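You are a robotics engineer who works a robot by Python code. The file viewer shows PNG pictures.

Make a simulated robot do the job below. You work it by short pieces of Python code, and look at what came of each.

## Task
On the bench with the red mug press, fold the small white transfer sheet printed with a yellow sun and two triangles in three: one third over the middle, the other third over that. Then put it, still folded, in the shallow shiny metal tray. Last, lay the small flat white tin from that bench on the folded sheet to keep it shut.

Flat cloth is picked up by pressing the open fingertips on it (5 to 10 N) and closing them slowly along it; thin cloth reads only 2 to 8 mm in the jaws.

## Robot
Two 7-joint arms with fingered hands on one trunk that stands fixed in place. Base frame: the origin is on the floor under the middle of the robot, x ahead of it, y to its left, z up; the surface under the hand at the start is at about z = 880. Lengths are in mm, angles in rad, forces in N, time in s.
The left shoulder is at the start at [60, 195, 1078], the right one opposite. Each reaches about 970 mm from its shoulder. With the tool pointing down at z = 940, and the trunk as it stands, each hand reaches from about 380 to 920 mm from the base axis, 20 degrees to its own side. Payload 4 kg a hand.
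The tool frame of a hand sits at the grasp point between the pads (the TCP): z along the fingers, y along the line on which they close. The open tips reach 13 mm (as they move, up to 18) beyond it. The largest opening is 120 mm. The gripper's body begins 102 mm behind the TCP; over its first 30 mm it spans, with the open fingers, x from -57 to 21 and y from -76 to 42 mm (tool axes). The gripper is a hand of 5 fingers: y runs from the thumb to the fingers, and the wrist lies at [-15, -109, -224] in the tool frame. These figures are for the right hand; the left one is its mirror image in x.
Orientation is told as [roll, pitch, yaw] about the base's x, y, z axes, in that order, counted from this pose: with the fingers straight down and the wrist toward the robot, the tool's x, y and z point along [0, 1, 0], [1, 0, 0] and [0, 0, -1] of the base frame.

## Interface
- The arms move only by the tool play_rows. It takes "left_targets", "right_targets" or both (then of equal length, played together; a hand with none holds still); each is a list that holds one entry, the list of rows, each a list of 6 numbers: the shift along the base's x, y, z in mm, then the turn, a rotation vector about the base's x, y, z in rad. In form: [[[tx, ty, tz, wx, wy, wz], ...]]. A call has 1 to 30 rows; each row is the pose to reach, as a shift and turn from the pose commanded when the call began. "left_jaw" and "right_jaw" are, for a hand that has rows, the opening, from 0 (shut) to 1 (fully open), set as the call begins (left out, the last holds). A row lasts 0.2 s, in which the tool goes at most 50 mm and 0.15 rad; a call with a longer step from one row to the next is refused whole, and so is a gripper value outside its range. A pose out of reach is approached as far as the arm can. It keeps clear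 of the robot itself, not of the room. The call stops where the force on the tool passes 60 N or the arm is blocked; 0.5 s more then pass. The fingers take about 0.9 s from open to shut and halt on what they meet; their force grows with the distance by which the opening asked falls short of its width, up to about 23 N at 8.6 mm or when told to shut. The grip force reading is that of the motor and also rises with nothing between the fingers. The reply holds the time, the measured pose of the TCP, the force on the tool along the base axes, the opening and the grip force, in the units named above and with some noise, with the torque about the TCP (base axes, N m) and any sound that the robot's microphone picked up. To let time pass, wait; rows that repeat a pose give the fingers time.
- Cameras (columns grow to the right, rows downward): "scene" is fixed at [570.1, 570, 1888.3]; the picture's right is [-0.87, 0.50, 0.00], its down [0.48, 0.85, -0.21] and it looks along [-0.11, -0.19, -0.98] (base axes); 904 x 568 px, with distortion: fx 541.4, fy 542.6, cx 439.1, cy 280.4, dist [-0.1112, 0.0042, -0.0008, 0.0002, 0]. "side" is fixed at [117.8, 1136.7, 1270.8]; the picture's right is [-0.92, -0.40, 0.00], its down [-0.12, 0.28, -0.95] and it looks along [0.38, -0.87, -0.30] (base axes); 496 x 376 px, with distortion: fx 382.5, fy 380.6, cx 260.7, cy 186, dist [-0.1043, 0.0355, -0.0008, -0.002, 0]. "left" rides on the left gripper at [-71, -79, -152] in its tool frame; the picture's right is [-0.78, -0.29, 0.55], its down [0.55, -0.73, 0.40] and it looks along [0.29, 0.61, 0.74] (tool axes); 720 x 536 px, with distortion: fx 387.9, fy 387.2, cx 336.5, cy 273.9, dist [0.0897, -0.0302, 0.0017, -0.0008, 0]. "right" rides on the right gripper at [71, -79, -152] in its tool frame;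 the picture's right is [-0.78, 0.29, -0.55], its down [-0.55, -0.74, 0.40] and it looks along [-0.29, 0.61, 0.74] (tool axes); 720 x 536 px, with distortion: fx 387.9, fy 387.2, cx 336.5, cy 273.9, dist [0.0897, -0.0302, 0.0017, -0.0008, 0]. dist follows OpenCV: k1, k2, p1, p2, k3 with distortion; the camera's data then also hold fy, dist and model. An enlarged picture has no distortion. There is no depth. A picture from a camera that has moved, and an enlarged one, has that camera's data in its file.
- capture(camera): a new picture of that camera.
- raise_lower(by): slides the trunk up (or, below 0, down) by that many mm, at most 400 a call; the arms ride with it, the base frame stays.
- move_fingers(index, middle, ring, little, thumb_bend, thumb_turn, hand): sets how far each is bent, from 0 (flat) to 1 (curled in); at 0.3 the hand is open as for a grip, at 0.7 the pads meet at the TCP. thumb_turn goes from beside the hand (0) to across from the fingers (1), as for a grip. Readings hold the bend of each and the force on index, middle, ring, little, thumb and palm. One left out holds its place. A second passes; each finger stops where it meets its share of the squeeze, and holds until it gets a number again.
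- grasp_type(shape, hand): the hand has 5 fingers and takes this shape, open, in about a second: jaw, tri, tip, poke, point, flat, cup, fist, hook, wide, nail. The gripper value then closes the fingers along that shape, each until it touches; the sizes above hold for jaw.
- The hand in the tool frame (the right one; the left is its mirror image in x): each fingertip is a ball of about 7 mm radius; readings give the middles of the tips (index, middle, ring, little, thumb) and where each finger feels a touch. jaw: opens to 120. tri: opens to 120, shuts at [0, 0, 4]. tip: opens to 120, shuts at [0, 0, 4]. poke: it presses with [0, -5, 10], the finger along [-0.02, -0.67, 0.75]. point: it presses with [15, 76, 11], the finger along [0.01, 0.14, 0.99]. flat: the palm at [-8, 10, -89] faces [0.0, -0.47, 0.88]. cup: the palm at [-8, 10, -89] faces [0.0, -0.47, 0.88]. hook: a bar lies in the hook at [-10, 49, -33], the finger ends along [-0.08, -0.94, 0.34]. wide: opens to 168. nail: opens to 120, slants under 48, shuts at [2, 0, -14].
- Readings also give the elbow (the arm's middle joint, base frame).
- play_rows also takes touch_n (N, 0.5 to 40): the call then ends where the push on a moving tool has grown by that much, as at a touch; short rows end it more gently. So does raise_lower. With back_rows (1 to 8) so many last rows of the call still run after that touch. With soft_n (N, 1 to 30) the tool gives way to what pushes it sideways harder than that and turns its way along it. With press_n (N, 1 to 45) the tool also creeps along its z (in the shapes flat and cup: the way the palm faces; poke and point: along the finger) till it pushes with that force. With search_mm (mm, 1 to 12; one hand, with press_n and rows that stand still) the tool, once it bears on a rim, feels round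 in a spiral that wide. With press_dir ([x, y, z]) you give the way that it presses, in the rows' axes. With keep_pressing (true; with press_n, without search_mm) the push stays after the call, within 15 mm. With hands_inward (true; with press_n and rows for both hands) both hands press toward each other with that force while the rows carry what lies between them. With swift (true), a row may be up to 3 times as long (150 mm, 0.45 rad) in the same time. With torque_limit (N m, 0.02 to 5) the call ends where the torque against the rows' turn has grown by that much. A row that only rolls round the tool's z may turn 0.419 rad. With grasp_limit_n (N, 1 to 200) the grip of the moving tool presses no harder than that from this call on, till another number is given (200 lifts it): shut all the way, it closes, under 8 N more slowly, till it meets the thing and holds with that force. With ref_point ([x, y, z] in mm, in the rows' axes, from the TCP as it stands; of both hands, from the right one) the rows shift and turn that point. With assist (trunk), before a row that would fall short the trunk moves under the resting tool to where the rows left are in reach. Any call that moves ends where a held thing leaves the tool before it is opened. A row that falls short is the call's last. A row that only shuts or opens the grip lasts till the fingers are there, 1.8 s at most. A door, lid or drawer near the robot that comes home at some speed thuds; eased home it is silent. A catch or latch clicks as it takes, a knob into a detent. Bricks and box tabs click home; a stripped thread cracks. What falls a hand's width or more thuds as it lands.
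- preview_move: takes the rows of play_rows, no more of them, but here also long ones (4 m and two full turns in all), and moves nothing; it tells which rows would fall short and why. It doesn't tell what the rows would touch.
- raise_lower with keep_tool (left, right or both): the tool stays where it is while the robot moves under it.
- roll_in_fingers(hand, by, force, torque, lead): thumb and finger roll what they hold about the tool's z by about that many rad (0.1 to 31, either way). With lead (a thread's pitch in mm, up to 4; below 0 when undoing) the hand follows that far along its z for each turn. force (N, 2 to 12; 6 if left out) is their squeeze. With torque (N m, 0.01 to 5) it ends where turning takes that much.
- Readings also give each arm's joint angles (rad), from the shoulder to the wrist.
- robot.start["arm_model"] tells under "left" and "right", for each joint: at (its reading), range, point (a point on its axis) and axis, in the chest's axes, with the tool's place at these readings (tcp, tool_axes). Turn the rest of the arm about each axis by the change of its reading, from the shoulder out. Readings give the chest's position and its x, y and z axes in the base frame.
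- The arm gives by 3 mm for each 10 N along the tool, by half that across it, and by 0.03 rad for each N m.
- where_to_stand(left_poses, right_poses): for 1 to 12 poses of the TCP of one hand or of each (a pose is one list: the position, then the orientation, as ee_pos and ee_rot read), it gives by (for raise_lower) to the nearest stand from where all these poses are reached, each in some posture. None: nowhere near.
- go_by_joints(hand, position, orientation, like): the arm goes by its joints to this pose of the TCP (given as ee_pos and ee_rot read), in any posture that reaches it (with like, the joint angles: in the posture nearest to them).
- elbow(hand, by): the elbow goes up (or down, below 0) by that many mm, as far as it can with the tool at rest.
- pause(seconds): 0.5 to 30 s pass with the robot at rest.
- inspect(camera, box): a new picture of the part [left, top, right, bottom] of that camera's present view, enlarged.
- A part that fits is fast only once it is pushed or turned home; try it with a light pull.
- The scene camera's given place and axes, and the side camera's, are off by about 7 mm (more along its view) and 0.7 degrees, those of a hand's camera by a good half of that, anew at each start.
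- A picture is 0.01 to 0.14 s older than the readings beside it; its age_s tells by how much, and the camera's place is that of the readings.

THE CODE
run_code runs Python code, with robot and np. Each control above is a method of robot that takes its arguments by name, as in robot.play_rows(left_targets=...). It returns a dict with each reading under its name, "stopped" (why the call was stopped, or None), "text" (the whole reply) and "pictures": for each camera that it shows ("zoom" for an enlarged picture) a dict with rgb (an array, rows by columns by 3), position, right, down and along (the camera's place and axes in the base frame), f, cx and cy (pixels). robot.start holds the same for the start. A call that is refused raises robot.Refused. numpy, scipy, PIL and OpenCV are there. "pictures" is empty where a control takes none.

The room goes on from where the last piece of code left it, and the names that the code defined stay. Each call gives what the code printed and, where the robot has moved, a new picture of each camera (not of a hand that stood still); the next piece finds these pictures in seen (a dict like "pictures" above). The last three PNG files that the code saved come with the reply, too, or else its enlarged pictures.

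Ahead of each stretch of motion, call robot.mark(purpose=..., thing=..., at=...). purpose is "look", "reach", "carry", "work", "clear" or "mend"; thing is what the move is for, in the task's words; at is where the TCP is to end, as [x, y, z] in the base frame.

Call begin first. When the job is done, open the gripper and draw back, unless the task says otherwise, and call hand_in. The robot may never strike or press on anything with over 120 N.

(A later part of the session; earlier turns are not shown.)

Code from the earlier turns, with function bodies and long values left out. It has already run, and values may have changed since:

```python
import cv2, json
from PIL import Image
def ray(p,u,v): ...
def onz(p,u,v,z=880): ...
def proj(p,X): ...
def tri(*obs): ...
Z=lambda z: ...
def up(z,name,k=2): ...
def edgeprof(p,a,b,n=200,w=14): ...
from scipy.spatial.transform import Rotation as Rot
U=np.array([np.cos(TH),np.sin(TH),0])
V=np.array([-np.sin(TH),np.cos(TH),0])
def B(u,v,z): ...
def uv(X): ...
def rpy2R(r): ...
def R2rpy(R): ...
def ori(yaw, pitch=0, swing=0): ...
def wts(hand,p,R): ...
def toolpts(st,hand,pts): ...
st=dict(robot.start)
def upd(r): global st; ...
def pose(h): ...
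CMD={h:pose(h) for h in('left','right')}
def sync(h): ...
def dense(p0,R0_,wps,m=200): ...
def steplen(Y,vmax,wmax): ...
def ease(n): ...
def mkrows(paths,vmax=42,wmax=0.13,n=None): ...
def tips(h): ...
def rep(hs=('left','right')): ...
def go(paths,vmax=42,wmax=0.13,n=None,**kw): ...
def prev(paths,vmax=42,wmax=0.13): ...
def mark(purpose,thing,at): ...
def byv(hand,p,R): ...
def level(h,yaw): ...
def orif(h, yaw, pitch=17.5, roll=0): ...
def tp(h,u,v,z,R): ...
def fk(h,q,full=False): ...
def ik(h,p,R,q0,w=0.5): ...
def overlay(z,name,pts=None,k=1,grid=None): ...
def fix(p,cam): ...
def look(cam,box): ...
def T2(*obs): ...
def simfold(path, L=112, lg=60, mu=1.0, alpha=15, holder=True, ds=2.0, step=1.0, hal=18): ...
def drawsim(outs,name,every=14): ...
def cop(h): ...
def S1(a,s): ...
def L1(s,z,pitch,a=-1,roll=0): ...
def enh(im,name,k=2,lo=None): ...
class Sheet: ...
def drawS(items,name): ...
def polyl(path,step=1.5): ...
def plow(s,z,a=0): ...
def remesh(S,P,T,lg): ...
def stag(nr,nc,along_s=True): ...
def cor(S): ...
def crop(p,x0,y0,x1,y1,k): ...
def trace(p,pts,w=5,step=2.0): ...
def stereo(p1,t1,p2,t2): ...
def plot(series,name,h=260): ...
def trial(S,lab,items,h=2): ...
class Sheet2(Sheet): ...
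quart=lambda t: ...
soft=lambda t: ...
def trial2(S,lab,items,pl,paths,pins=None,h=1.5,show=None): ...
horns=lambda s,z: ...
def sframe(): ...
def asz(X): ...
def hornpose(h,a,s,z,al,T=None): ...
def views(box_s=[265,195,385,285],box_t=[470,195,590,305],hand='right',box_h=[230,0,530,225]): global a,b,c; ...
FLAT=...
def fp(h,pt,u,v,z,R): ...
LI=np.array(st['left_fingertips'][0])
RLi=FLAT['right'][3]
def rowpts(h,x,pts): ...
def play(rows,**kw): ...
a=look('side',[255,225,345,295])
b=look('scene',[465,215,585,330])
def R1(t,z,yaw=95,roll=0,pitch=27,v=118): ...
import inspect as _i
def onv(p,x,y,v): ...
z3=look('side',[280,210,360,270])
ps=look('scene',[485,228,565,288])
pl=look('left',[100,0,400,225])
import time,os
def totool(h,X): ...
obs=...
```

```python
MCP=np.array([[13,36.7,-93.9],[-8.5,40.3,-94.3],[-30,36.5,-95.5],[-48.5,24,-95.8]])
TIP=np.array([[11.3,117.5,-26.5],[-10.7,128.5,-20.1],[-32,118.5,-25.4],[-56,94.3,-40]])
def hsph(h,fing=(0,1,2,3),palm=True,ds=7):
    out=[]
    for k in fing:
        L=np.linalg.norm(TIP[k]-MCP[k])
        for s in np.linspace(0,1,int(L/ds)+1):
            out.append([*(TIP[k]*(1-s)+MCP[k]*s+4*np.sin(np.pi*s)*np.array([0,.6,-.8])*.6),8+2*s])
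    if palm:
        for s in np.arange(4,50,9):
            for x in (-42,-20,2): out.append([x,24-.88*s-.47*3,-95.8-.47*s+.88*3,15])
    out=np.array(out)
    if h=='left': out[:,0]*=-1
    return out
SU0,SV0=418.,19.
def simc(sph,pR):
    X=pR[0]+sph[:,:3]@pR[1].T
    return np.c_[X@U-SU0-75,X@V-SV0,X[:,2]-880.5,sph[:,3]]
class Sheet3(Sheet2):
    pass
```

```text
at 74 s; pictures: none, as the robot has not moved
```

```python
class Sheet3(Sheet2):
    law=None;raw=False;tl=None;mut=0.6
    def ev(S,X,C,pins,Xp,damp,jac=True):
        o=Sheet.ev(S,X,C,pins,Xp,damp,jac)
        if S.tl is None: return o
        d=(X-Xp)[:,:2];q=np.sqrt((d**2).sum(1)+.05**2);e=(S.mut*S.tl*q).sum()
        if not jac: return o+e
        E,g,H=o;k=S.mut*S.tl/q;G=np.zeros_like(X);G[:,:2]=k[:,None]*d;K=np.zeros_like(X);K[:,:2]=k[:,None]
        return E+e,g+G.ravel(),H+np.diag(K.ravel())
    def close(S,X,C):
        if len(C)<3: return Sheet.close(S,X,C)
        near=np.linalg.norm(C[:,None]-X[None],axis=2).min(1)<31
        D=np.full((len(C),len(S.T)),1e9);Bc=np.zeros((len(C),len(S.T),3));Q=Bc.copy()
        if near.any(): D[near],Bc[near],Q[near]=Sheet.close(S,X,C[near])
        return D,Bc,Q
    def step(S,*a,**k):
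        Sheet2.step(S,*a,**k);S.tl=np.where(S.X[:,0]>S.edge,np.minimum(np.maximum(-S.X[:,2],0)*S.kc,1.0),0)
def newS(lg=55,diag=0,mu=1.5,law=soft):
    S=Sheet3(N=9,lg=lg,ks=100.,diag=diag,mu=mu,edge=452-SU0-75);S.law=law;return S
def lerp(A,Bp,f): return (A[0]*(1-f)+Bp[0]*f,Rot.from_rotvec(f*Rot.from_matrix(Bp[1]@A[1].T).as_rotvec()).as_matrix()@A[1])
def simmove(S,cur,tgt,sph,pins,ds=1.5):
    n=max(1,int(max(np.linalg.norm(simc(sph[h],cur[h])[:,:3]-simc(sph[h],tgt[h])[:,:3],axis=1).max() for h in tgt)/ds));c0=dict(cur);S.fmax=0
    for i in range(1,n+1):
        for h in tgt: cur[h]=lerp(c0[h],tgt[h],i/n)
        C=np.concatenate([simc(sph[h],cur[h]) for h in sph]);S.step(C,pins,it=8)
        if S.con is not None: S.fmax=max(S.fmax,np.linalg.norm((S.con[3]*S.con[4][:,None])[S.con[0]<len(sph['right'])].sum(0)))
    return C
def draw3(items,name):
    Hh=190;img=np.full((Hh*len(items),1000,3),255,np.uint8)
    for r,(lab,X,E,C) in enumerate(items):
        vs=[lambda P:np.c_[130-1.1*(P[:,1]-75),95-1.1*P[:,0]],lambda P:np.c_[450-1.8*(P[:,1]-75),170-1.8*P[:,2]],lambda P:np.c_[830+1.8*P[:,0],170-1.8*P[:,2]]]
        Cn=C[(C[:,1]>-10)&(C[:,1]<160)]
        for f,k in zip(vs,(1.1,1.8,1.8)):
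            for c,rr in zip((f(Cn[:,:3])+[0,Hh*r]).astype(int),Cn[:,3]): cv2.circle(img,tuple(c.tolist()),int(rr*k),(200,235,200),1)
            q=(f(X)+[0,Hh*r]).astype(int)
            for i,j in E: cv2.line(img,tuple(q[i].tolist()),tuple(q[j].tolist()),(255,0,0) if max(i,j)<9 else (int(min(200,max(0,X[i,2]*3.5))),60,160),2 if max(i,j)<9 else 1,cv2.LINE_AA)
        cv2.putText(img,lab,(260,Hh*r+14),0,.45,(0,0,0))
    Image.fromarray(img).save(name)
def lab3(S): return 'F%.2f '%S.fmax+' '.join('(%d,%d,%d)'%(S.X[i,0]+75,S.X[i,1]+SV0,S.X[i,2]) for i in (0,4,8))
def pinsof(S,Lp,fing=(0,1,2)):
    T=TIP*[-1,1,1];C=simc(np.c_[T,np.zeros(4)],Lp);return [S.pin(C[k,0],C[k,1]) for k in fing]
t0=time.time();items=[]
Lp=fp('left',TIP[0]*[-1,1,1],513,79,889,orif('left',-91,19))
sph={'right':hsph('right',(2,3)),'left':hsph('left',(0,1),False)}
S=newS();pins=pinsof(S,Lp);cur={'right':R1(8,-22,roll=-18,v=123),'left':Lp}
for k,(t_,z_,ro_,show) in enumerate([(10,5,-18,0),(18,25,-18,0),(35,42,-18,0),(55,45,-18,1),(85,35,-18,1),(70,45,-18,0),(45,48,-18,1),(58,42,-16,0),(63,30,-13,1)]):
    C=simmove(S,cur,{'right':R1(t_,z_,roll=ro_,v=123)},sph,pins)
    if show: items.append((f'{t_},{z_} '+lab3(S),S.X.copy(),S.E,C))
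draw3(items,'a.png');print(time.time()-t0)
```

```text
36.78679156303406
at 74 s; pictures: a.png
```

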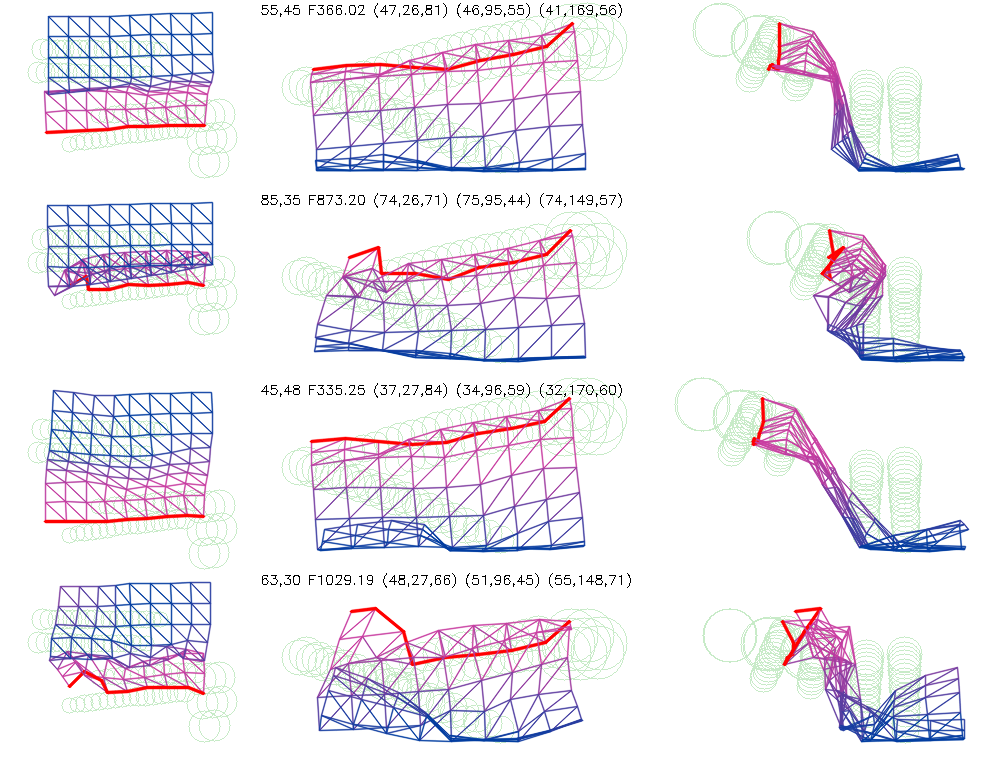

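```python
t0=time.time();items=[]
S=newS(mu=1.0);pins=pinsof(S,Lp);cur={'right':R1(2,-50,roll=0,v=123)}
sph={'right':hsph('right',(2,3))};sph['left']=hsph('left',(0,1),False);sph['left'][:,3]-=1;cur['left']=Lp
for k,(t_,z_,ro_,show) in enumerate([(2,-10,0,0),(10,10,-5,1),(22,25,-12,0),(40,40,-18,0),(55,45,-18,1),(85,35,-18,1),(70,45,-18,0),(45,48,-18,1),(58,42,-16,0),(63,30,-13,1)]):
    C=simmove(S,cur,{'right':R1(t_,z_,roll=ro_,v=123)},sph,pins)
    if show: items.append((f'{t_},{z_} '+lab3(S),S.X.copy(),S.E,C))
draw3(items,'a.png');print(time.time()-t0)
```

```text
32.001657009124756
at 74 s; pictures: a.png
```

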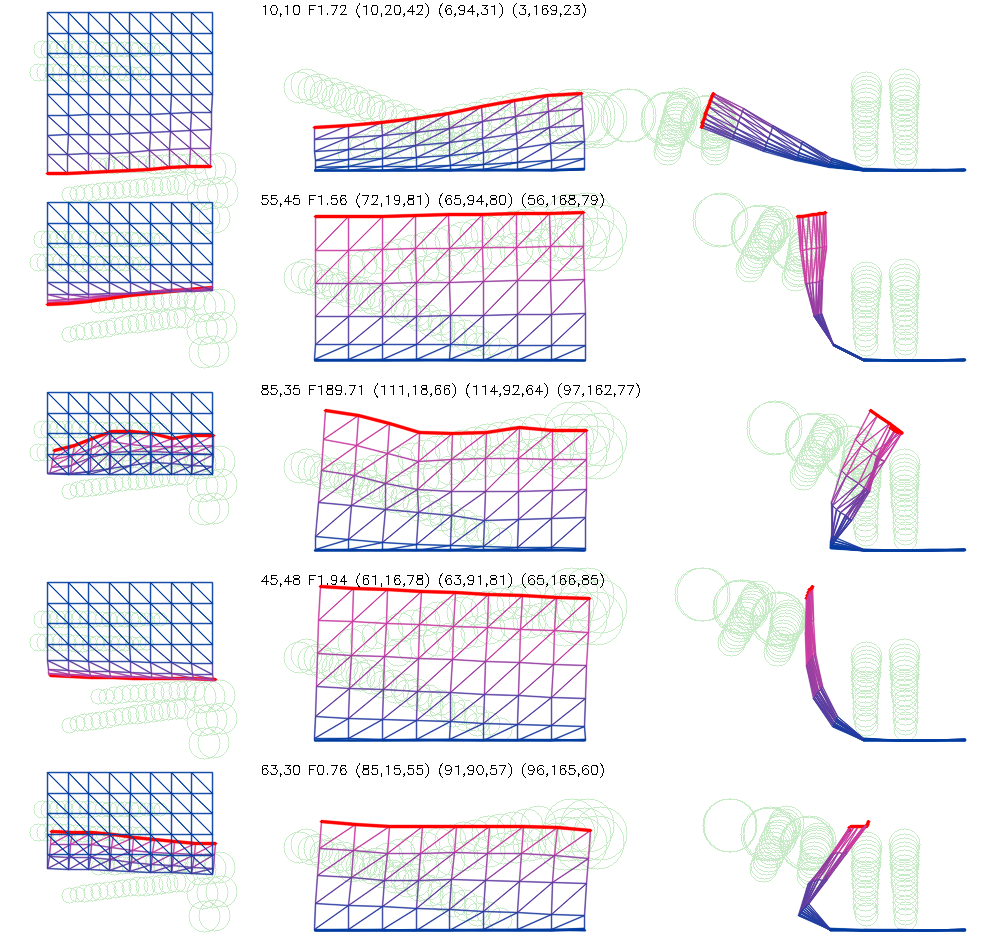

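```python
t0=time.time();items=[]
S=newS(mu=3.0,lg=42);pins=pinsof(S,Lp);cur={'right':R1(2,-50,roll=0,v=123),'left':Lp}
for k,(t_,z_,ro_,show) in enumerate([(2,-10,0,0),(10,10,-5,0),(22,25,-12,0),(40,36,-18,1),(60,40,-18,1),(85,35,-18,1),(70,45,-18,0),(45,48,-18,1),(58,42,-16,0),(63,30,-13,1)]):
    C=simmove(S,cur,{'right':R1(t_,z_,roll=ro_,v=123)},sph,pins)
    if show: items.append((f'{t_},{z_} '+lab3(S),S.X.copy(),S.E,C))
draw3(items,'a.png');print(time.time()-t0)
```

```text
31.45591902732849
at 74 s; pictures: a.png
```

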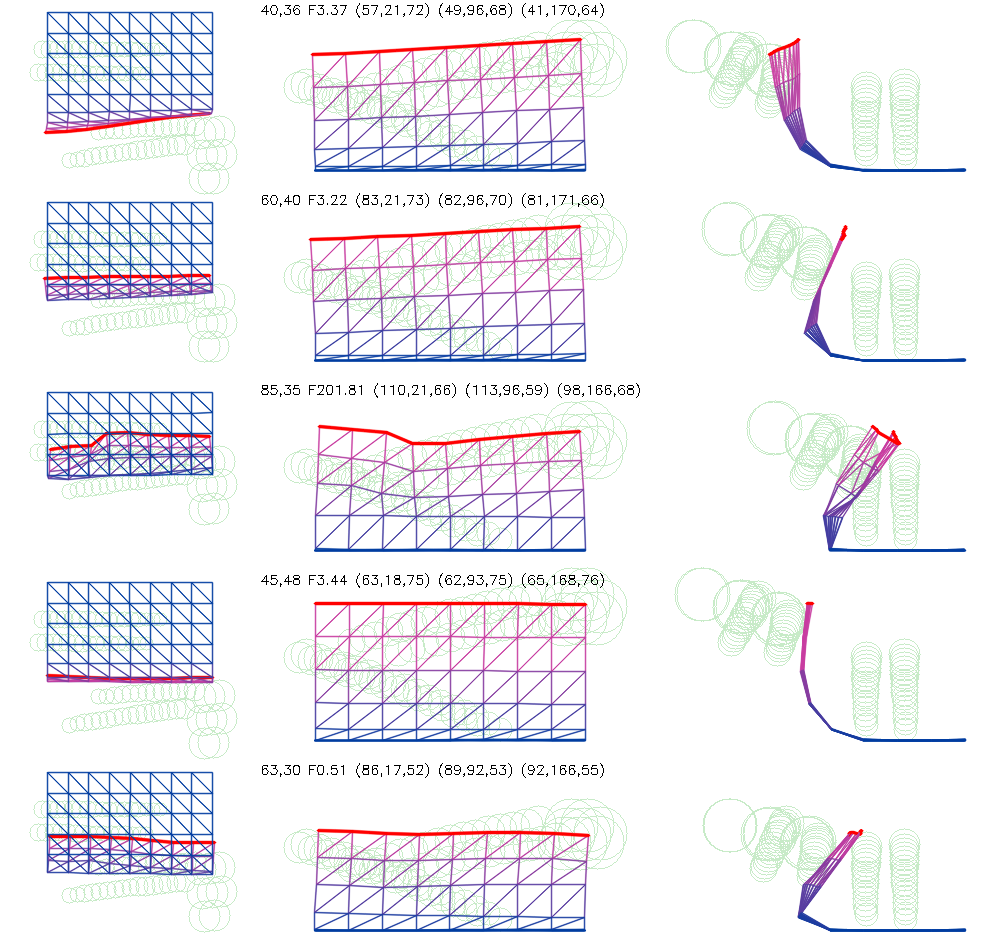

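```python
P=[R1(57,42,roll=-16,v=123),R1(42,46,roll=-16,v=121),R1(20,28,roll=-10,v=116),R1(6,2,roll=-3,v=110),R1(3,-16,roll=0,v=108,pitch=30)]
prev({'right':P},vmax=14)
mark('mend','transfer sheet',P[-1][0])
r=go({'right':P},vmax=14)
rep()
views([265,195,385,285],[470,195,590,305],'right',[420,200,720,425])
```

```text
11 every row is in reach
right fingertips at the last pose, as now bent (base frame): [[158.0, 338.0, 864.0], [163.0, 364.0, 863.0], [186.0, 374.0, 864.0], [223.0, 373.0, 865.0], [174.0, 281.0, 866.0]]
t 76.2 stopped None
left uvz [527. 180. 822.] rot [0.019, -0.354, -0.806] F [-0.2  0.8  5.5] open 196.8 ff [0.0, 0.1, 0.1, 0.0, 0.0, 0.0]
   tips [[512.0, 78.9, 887.4], [534.7, 65.8, 887.4], [557.2, 76.3, 886.4], [581.2, 104.2, 892.8], [402.9, 259.4, 901.6]]
right uvz [370.5  41.  785.2] rot [-0.003, -0.525, 2.444] F [0.6 0.1 0.1] open 0.0 ff [0.1, 0.0, 0.0, 0.0, 0.1, 0.1]
   tips [[351.5, 127.3, 866.5], [372.1, 142.1, 866.7], [394.4, 132.8, 866.8], [421.8, 106.2, 866.5], [321.3, 76.3, 868.6]]
at 76 s; pictures: scene, right, side, a.png, b.png, c.png
```

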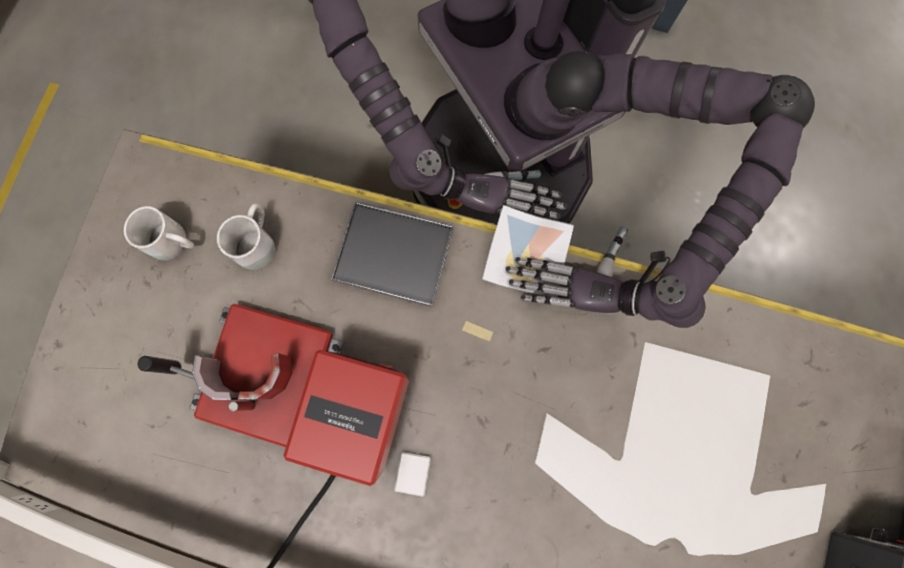

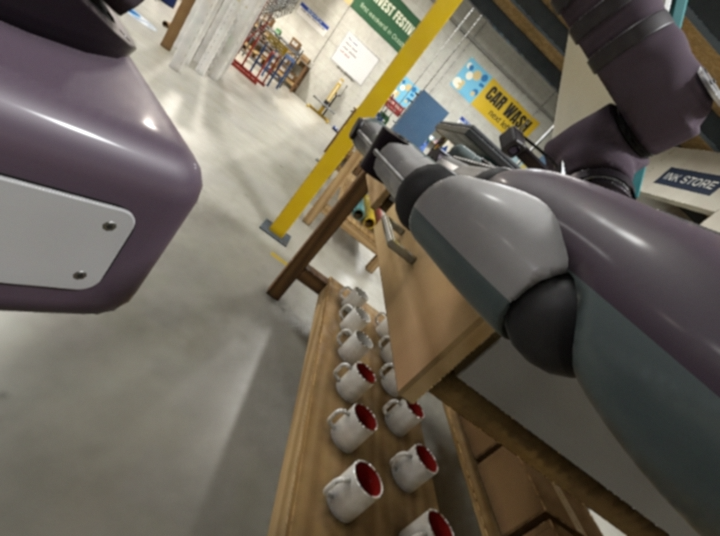

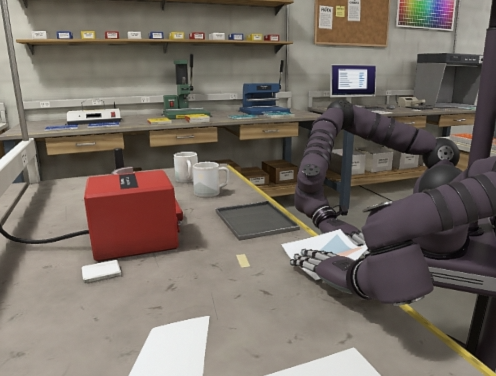

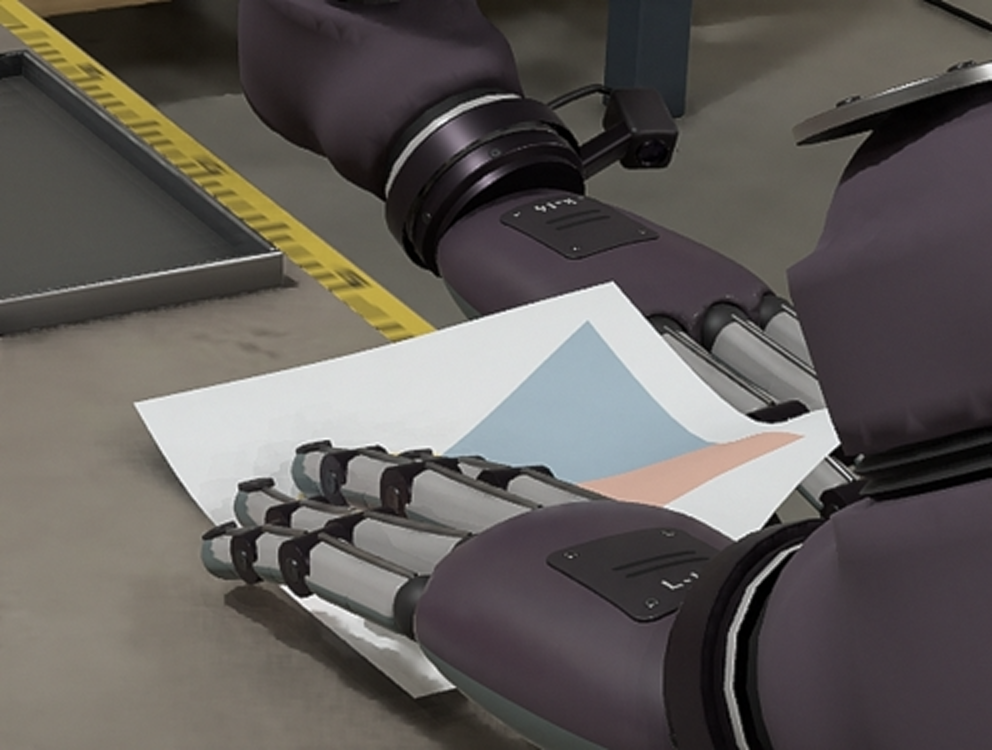

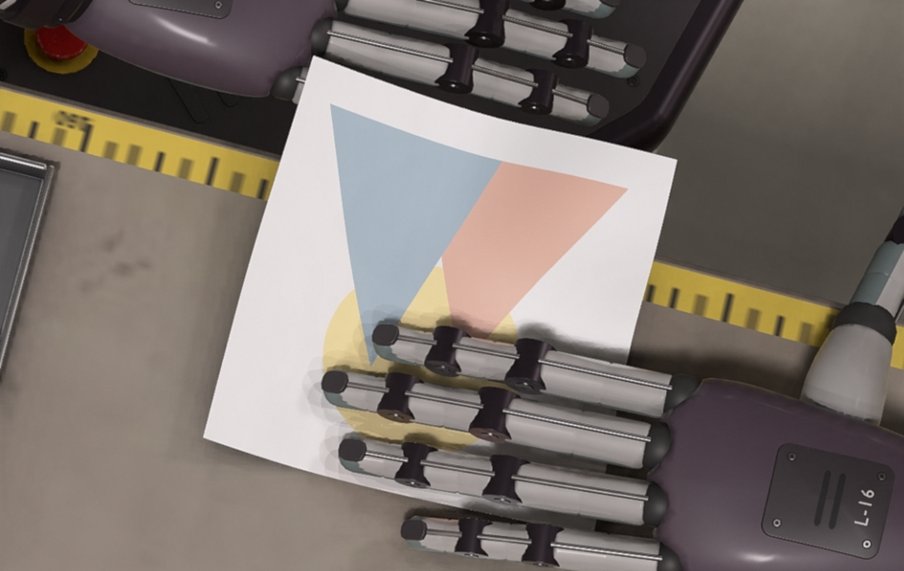

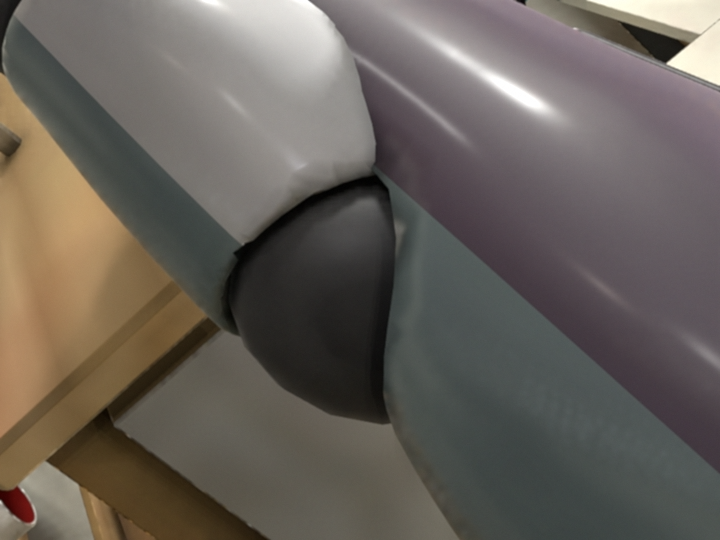

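```python
print('nearR',T2((b,313,56),(a,612/2,281/2)))
print('farR',T2((b,203,437),(a,133/2,403/2)))
print('nearL',[uv(onz(b,677,160,z)) for z in (890,910,930)])
print('farL',[uv(onz(a,415/2,697/2,z)) for z in (880,885,890)])
t0=time.time();items=[]
def Lh(t,v,z=8.5,pitch=27,yaw=-91,roll=0): return fp('left',TIP[0]*[-1,1,1],SU0+t,v,880.5+z,orif('left',yaw,pitch,roll))
def Rh(t,v,z,pitch=30,yaw=95,roll=0): return fp('right',TIP[3],SU0+t,v,880.5+z,orif('right',yaw,pitch,roll))
for th_ in (56,):
  S=newS(mu=2.0,lg=55);Lp=Lh(th_,95);pins=pinsof(S,Lp,(0,1,2,3));cur={'right':Rh(6,100,-40),'left':Lp}
  for k,(t_,z_,ro_,show) in enumerate([(6,-10,0,0),(10,8,-3,0),(20,20,-6,0),(35,27,-10,1),(48,30,-10,1),(56,29,-10,1)]):
    C=simmove(S,cur,{'right':Rh(t_,100,z_,roll=ro_)},sph,pins)
    if show: items.append((f'{t_},{z_} '+lab3(S),S.X.copy(),S.E,C))
  C=simmove(S,cur,{'left':Lh(th_,95,11)},sph,[])
  C=simmove(S,cur,{'left':Lh(th_+5,170,11),'right':Rh(56,100,25,roll=-10)},sph,[],ds=2.5);items.append(('out '+lab3(S),S.X.copy(),S.E,C))
  C=simmove(S,cur,{'right':Rh(56,100,11,roll=0)},sph,[]);items.append(('down '+lab3(S),S.X.copy(),S.E,C))
draw3(items,'a.png');print(time.time()-t0)
```

```text
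nearR (array([417.9,  24.2, 905.6]), [0.7, 0.7])
farR (array([566.9,  20.7, 892.1]), [0.5, 0.5])
nearL [array([416.6, 166.1, 890. ]), array([424.3, 162.8, 910. ]), array([432. , 159.5, 930. ])]
farL [array([557.3, 162.9, 880. ]), array([561.5, 169.9, 885. ]), array([565.7, 177. , 890. ])]
26.651829481124878
at 76 s; pictures: a.png
```

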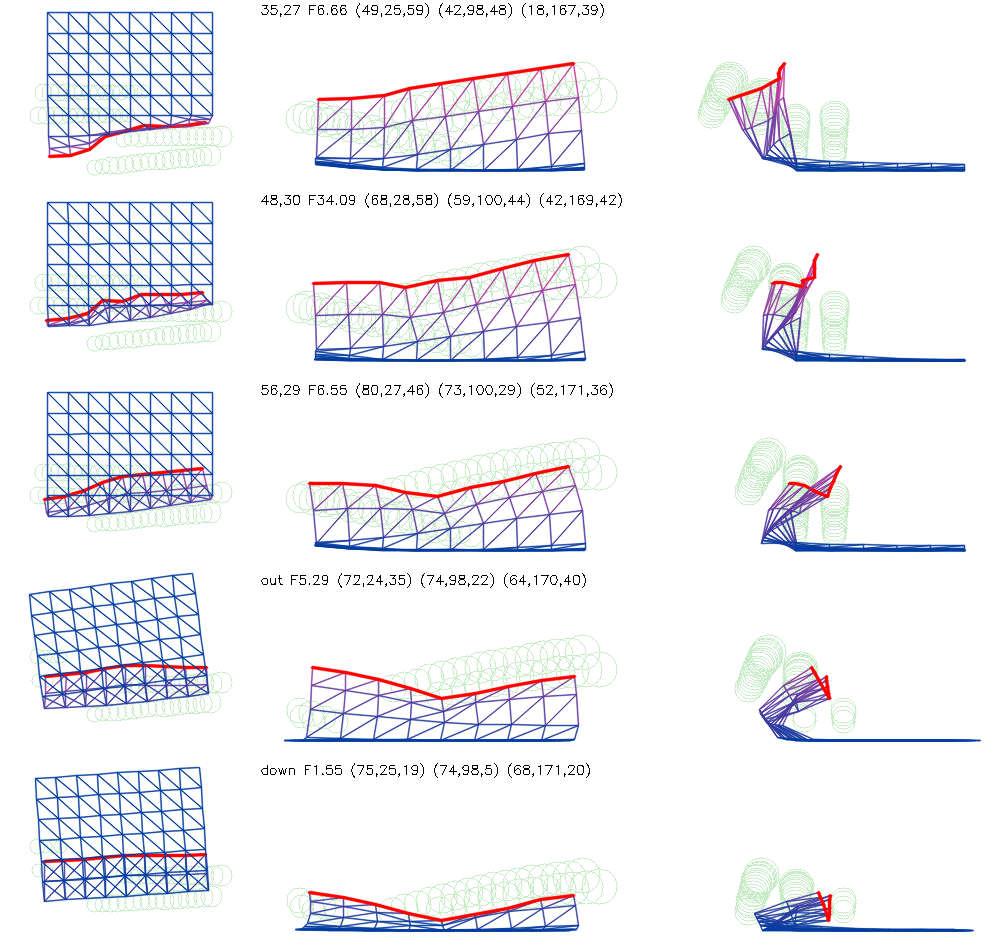

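```python
sync('left')
P=[Lh(92,80,20,pitch=21),Lh(62,92,23,pitch=26),Lh(57,94,12.5,pitch=27)]
prev({'left':P},vmax=16)
mark('reach','transfer sheet',P[-1][0])
r=go({'left':P},vmax=16)
rep()
```

```text
5 every row is in reach
left fingertips at the last pose, as now bent (base frame): [[268.0, 401.0, 888.0], [293.0, 406.0, 889.0], [302.0, 430.0, 886.0], [298.0, 468.0, 890.0], [63.0, 454.0, 887.0]]
STOP: stopped in row 4 (left hand): the held thing left the tool; the commanded pose is now the measured one
t 77.4 stopped stopped in row 4 (left hand): the held thing left the tool; the commanded pose is now the measured one
left uvz [511.9 182.4 828.6] rot [-0.013, -0.379, -0.804] F [-0.1  0.1  0.4] open 196.7 ff [0.0, 0.1, 0.0, 0.0, 0.1, 0.0]
   tips [[498.5, 83.9, 895.9], [520.6, 69.3, 895.0], [543.3, 81.5, 890.4], [567.5, 107.8, 899.6], [390.9, 264.9, 910.0]]
right uvz [370.6  40.7 784.7] rot [-0.003, -0.525, 2.444] F [ 0.5  0.1 -0.6] open 0.0 ff [0.0, 0.1, 0.0, 0.1, 0.0, 0.1]
   tips [[351.6, 127.0, 866.0], [372.2, 141.8, 866.2], [394.5, 132.5, 866.3], [421.9, 105.9, 866.0], [321.4, 75.9, 868.1]]
at 77 s; pictures: scene, left, side
```

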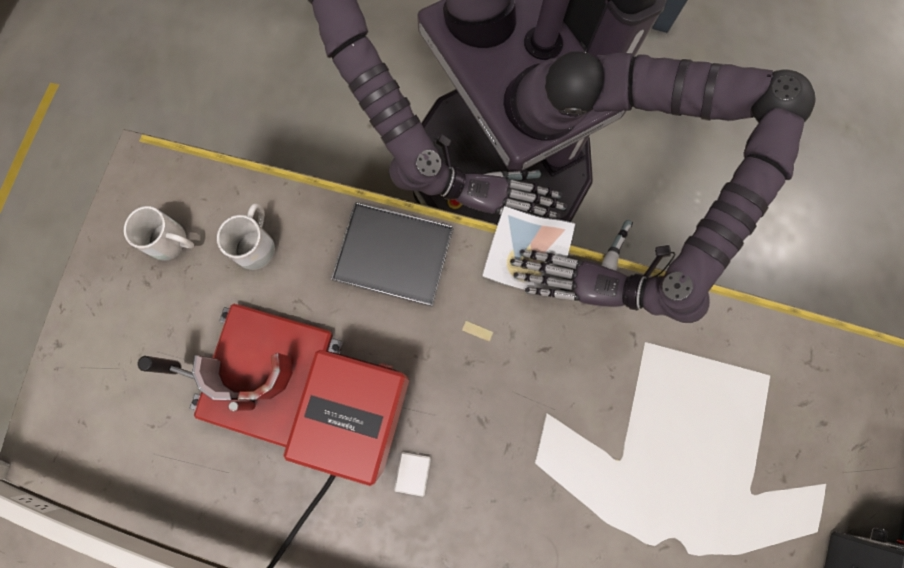

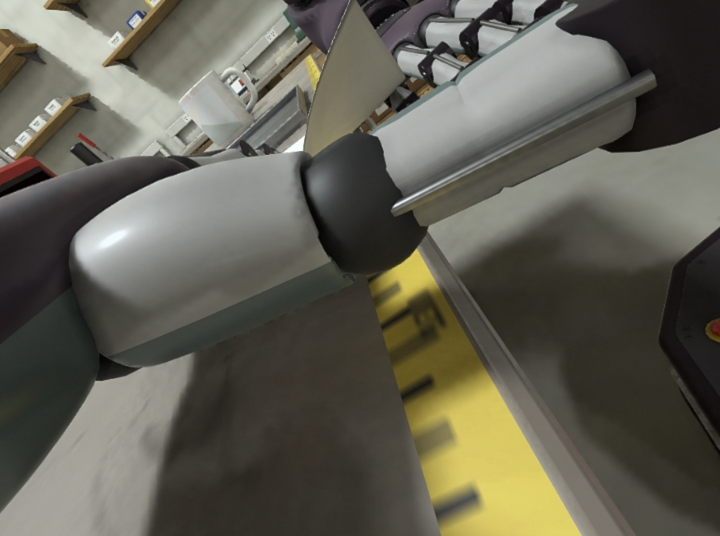

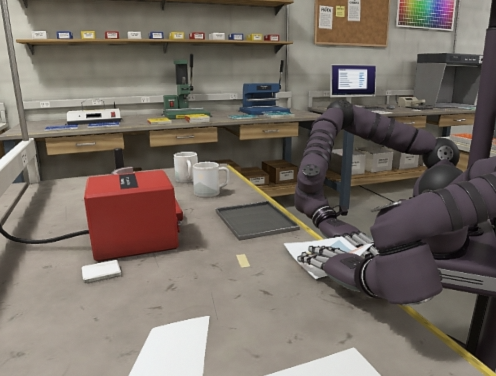

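```python
views([265,195,385,285],[470,195,590,305],'left',[230,0,470,180])
print(st['left_fingertips'],st['left_bend'])
```

```text
[[-11.9, 116.6, -25.9], [10.6, 129.4, -20.1], [33.0, 116.0, -20.8], [56.5, 94.6, -39.5], [-123.8, -44.5, -103.7]] [0.0, 0.0, 0.01, 0.0, 0.06, 0.05]
at 78 s; pictures: a.png, b.png, c.png
```

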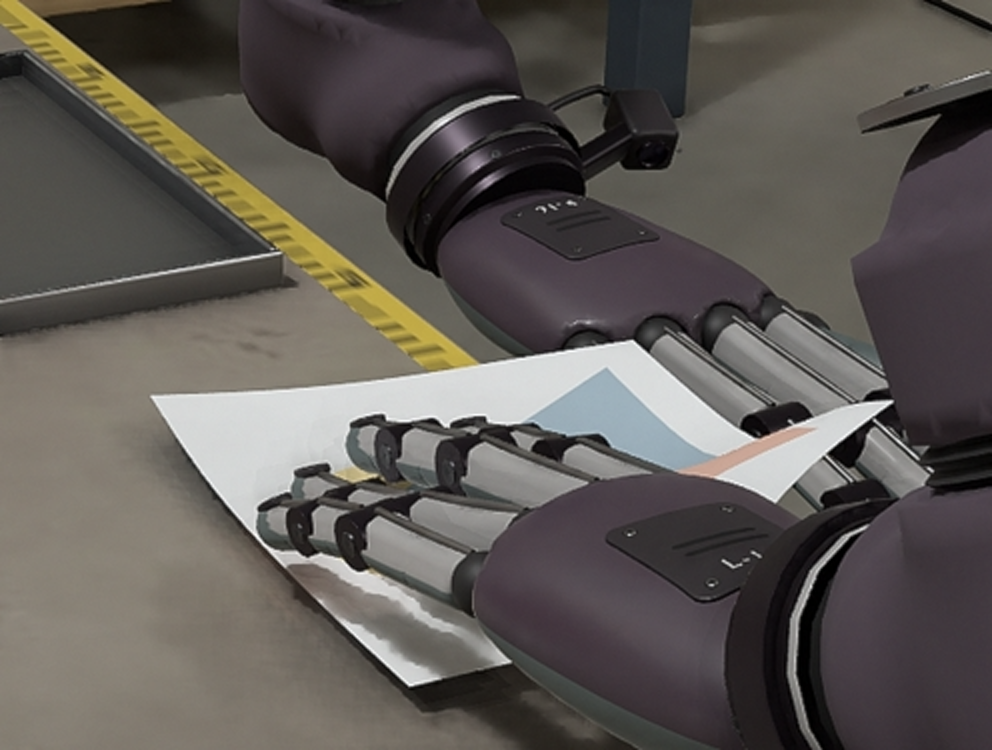

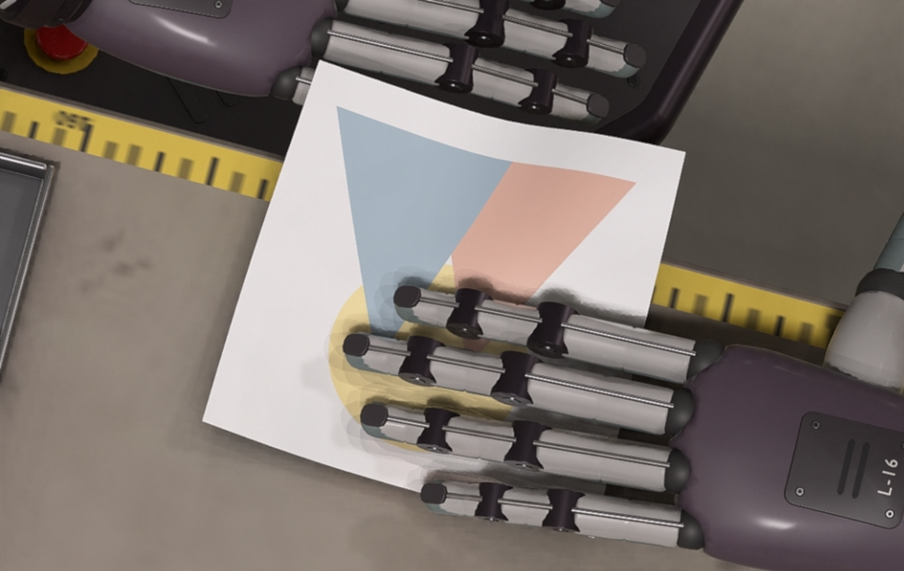

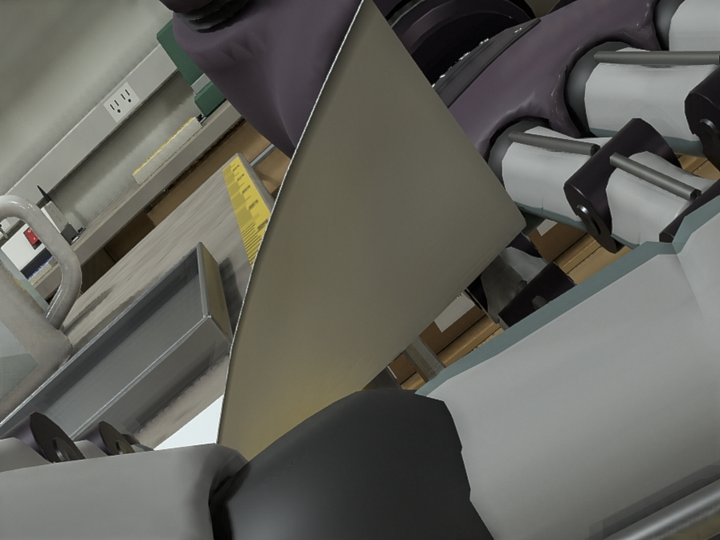

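```python
print('nearR',T2((b,321,60),(a,634/2,340/2)))
print('farR',T2((b,202,421),(a,150/2,395/2)))
print('nearL',T2((b,685,152),(a,895/2,399/2)))
print('farL',[uv(onz(a,409/2,686/2,z)) for z in (880,885,890)])
```

```text
nearR (array([411.6,  28. , 887.5]), [0.7, 0.7])
farR (array([561.1,  18.9, 892.6]), [0.6, 0.6])
nearL (array([428. , 161.9, 933.2]), [1.6, 1.6])
farL [array([556.3, 158.1, 880. ]), array([560.4, 165.2, 885. ]), array([564.6, 172.4, 890. ])]
at 78 s; pictures: none, as the robot has not moved
```

```python
SU0=414.
sync('left')
P=[Lh(68,90,22,pitch=25,yaw=-92),Lh(58,94,17,pitch=27,yaw=-92),Lh(57,94,11,pitch=27,yaw=-92)]
mark('reach','transfer sheet',P[-1][0])
r=go({'left':P},vmax=12)
if not r['stopped']:
    r=play({'left':np.zeros((3,6))},press_n=6,press_dir=[0,0,-1],keep_pressing=True)
rep()
views([265,195,385,285],[470,195,590,305],'left',[200,0,500,225])
```

```text
t 79.7 stopped None
left uvz [486.3 185.3 813.4] rot [0.009, -0.474, -0.821] F [0.3 0.4 3.8] open 196.9 ff [0.0, 0.1, 0.0, 0.1, 0.0, 0.0]
   tips [[470.5, 93.2, 890.8], [492.9, 79.1, 890.4], [515.8, 90.6, 886.4], [540.0, 117.5, 892.2], [364.7, 276.1, 884.4]]
right uvz [370.1  41.  784.8] rot [-0.003, -0.525, 2.444] F [-0.1 -0.6  0.7] open 0.0 ff [0.0, 0.1, 0.0, 0.1, 0.0, 0.0]
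   tips [[351.1, 127.3, 866.1], [371.7, 142.1, 866.3], [394.0, 132.8, 866.4], [421.4, 106.2, 866.1], [320.9, 76.3, 868.2]]
at 80 s; pictures: scene, left, side, a.png, b.png, c.png
```

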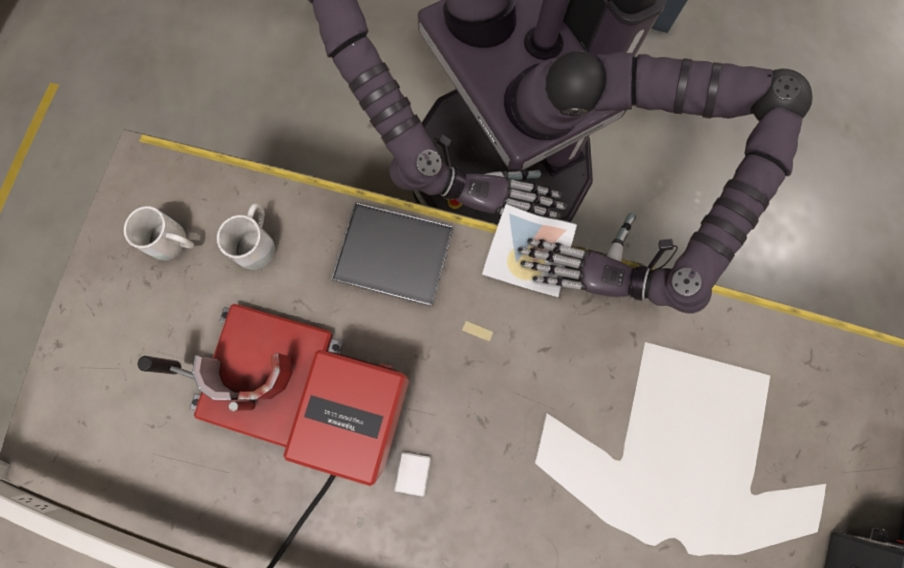

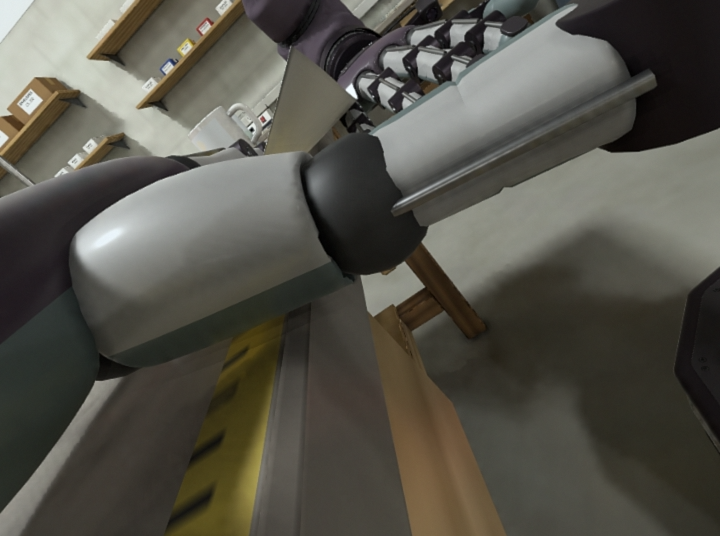

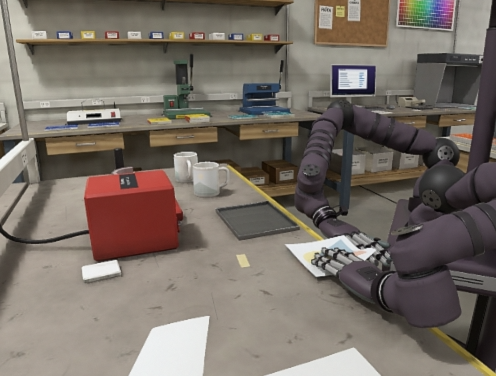

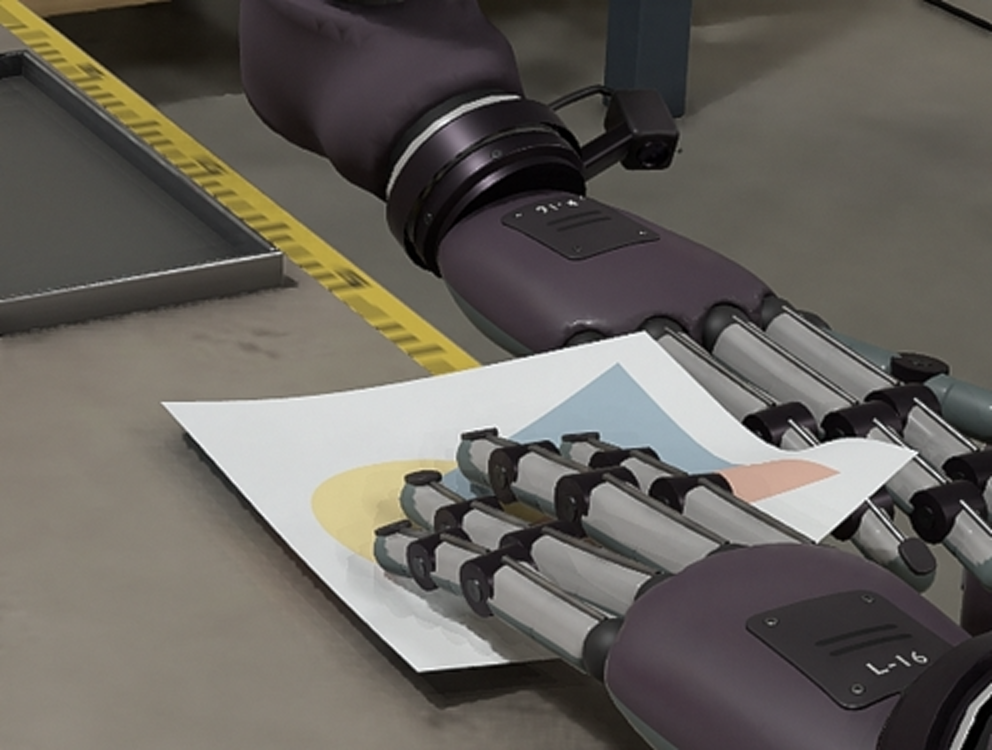

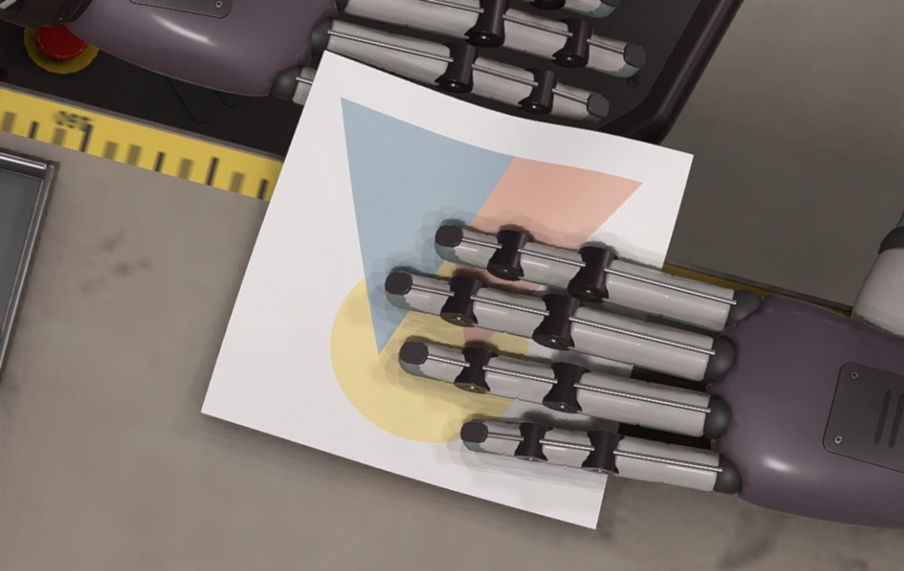

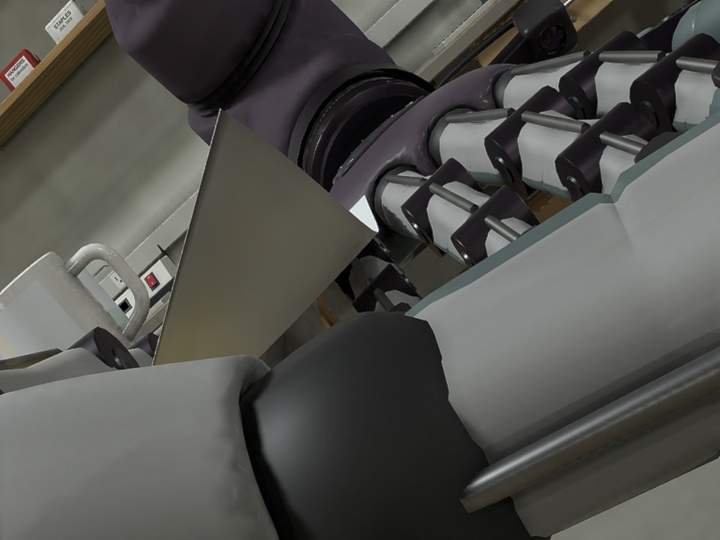

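```python
nR=T2((b,324,51),(a,645/2,331/2));fR=T2((b,201,412),(a,160/2,402/2));nL=T2((b,693,155),(a,919/2,453/2));fL=T2((b,597,529),(a,419/2,671/2))
for x in (nR,fR,nL,fL): print(x)
print(np.degrees(np.arctan2(*(fR[0]-nR[0])[1::-1])),np.degrees(np.arctan2(*(fL[0]-nL[0])[1::-1])),np.degrees(np.arctan2(*(fL[0]-fR[0])[1::-1])))
print(st['left_fingertips'],st['left_bend'],st['text'])
```

```text
(array([408.5,  28.3, 889.9]), [1.0, 1.0])
(array([557.3,  17.7, 889.3]), [0.4, 0.4])
(array([423.4, 167.1, 920.2]), [1.5, 1.5])
(array([561.2, 168.2, 890.5]), [1.3, 1.3])
-4.041696293774913 0.48436013789208876 88.52176750280758
[[-12.2, 117.8, -26.7], [10.6, 129.4, -20.1], [33.1, 116.6, -21.9], [56.5, 94.6, -39.5], [-123.8, -44.5, -103.7]] [0.0, 0.0, 0.0, 0.0, 0.06, 0.05] time: 79.7
left_ee_pos: [212.8, 474.9, 813.4]
left_ee_rot: [0.009, -0.474, -0.821]
left_wrist_force: [-0.1, 0.5, 3.8]
left_mean force: [0.22, 0.53, 3.07]
left_still pressing with: 6
left_torque: [-0.22, -0.15, 0.04]
left_opening: 196.9
left_gripper_force: 0.1
left_shape: fingers
left_bend: [0.0, 0.0, 0.0, 0.0, 0.06, 0.05]
left_finger forces: [0.0, 0.1, 0.0, 0.1, 0.0, 0.0]
left_fingertips: [[-12.2, 117.8, -26.7], [10.6, 129.4, -20.1], [33.1, 116.6, -21.9], [56.5, 94.6, -39.5], [-123.8, -44.5, -103.7]]
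left_joint angles: [-0.525, -1.016, -1.398, 2.079, -0.126, 1.178, -1.731]
left_elbow: [-178.2, 429.4, 1116.7]
right_ee_pos: [232.7, 290.7, 784.8]
right_ee_rot: [-0.003, -0.525, 2.444]
right_wrist_force: [0.3, -0.5, 0.7]
right_mean force: [-0.26, 0.32, -0.09]
right_torque: [-0.02, -0.01, 0.01]
right_opening: 0.0
right_gripper_force: 0.0
right_shape: flat
right_bend: [0.0, 0.0, 0.0, 0.01, 0.34, 0.0]
right_finger forces: [0.0, 0.1, 0.0, 0.1, 0.0, 0.0]
right_fingertips: [[11.3, 116.6, -26.5], [-10.5, 127.9, -20.1], [-31.9, 118.2, -25.7], [-56.9, 93.1, -39.9], [45.8, 75.9, -52.5]]
right_joint angles: [-0.209, 1.23, 0.803, 1.754, 0.232, 0.7, -1.784]
right_elbow: [387.2, -134.4, 1119.6]
left joints allow a turn about the tool's z of: [2.269, -2.094]
trunk travel left (down, up): [-420.0, 170.0]
chest position: [0.3, 2.2, 997.9]
chest axes: [[1.0, 0.0, -0.0005], [0.0, 1.0, -0.0018], [0.0005, 0.0018, 1.0]]
at 80 s; pictures: none, as the robot has not moved
```

```python
sync('left')
p_,R_=CMD['left'];c_=B(515.8,90.6,886.4)
dR=orif('left',-92,27,3.5)@orif('left',-92,27,0).T
tgt=(c_+dR@(p_-c_),dR@R_)
mark('work','transfer sheet',tgt[0])
r=go({'left':[tgt]},n=3,press_n=7,press_dir=[0,0,-1],keep_pressing=True)
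rep()
```

```text
t 81.0 stopped None
left uvz [490.7 185.3 810.7] rot [0.08, -0.472, -0.85] F [ 0.5 -0.4  5.2] open 190.1 ff [0.1, 0.0, 0.0, 0.0, 0.7, 0.0]
   tips [[470.4, 93.2, 887.1], [492.8, 79.2, 888.1], [515.9, 90.8, 885.5], [539.6, 117.7, 892.8], [363.5, 266.7, 870.5]]
right uvz [370.   40.9 784.8] rot [-0.003, -0.525, 2.444] F [-0.3 -0.4  0.1] open 0.0 ff [0.1, 0.0, 0.0, 0.0, 0.1, 0.0]
   tips [[351.0, 127.2, 866.1], [371.6, 142.1, 866.3], [393.9, 132.7, 866.4], [421.3, 106.2, 866.1], [320.8, 76.2, 868.2]]
at 81 s; pictures: scene, left, side
```

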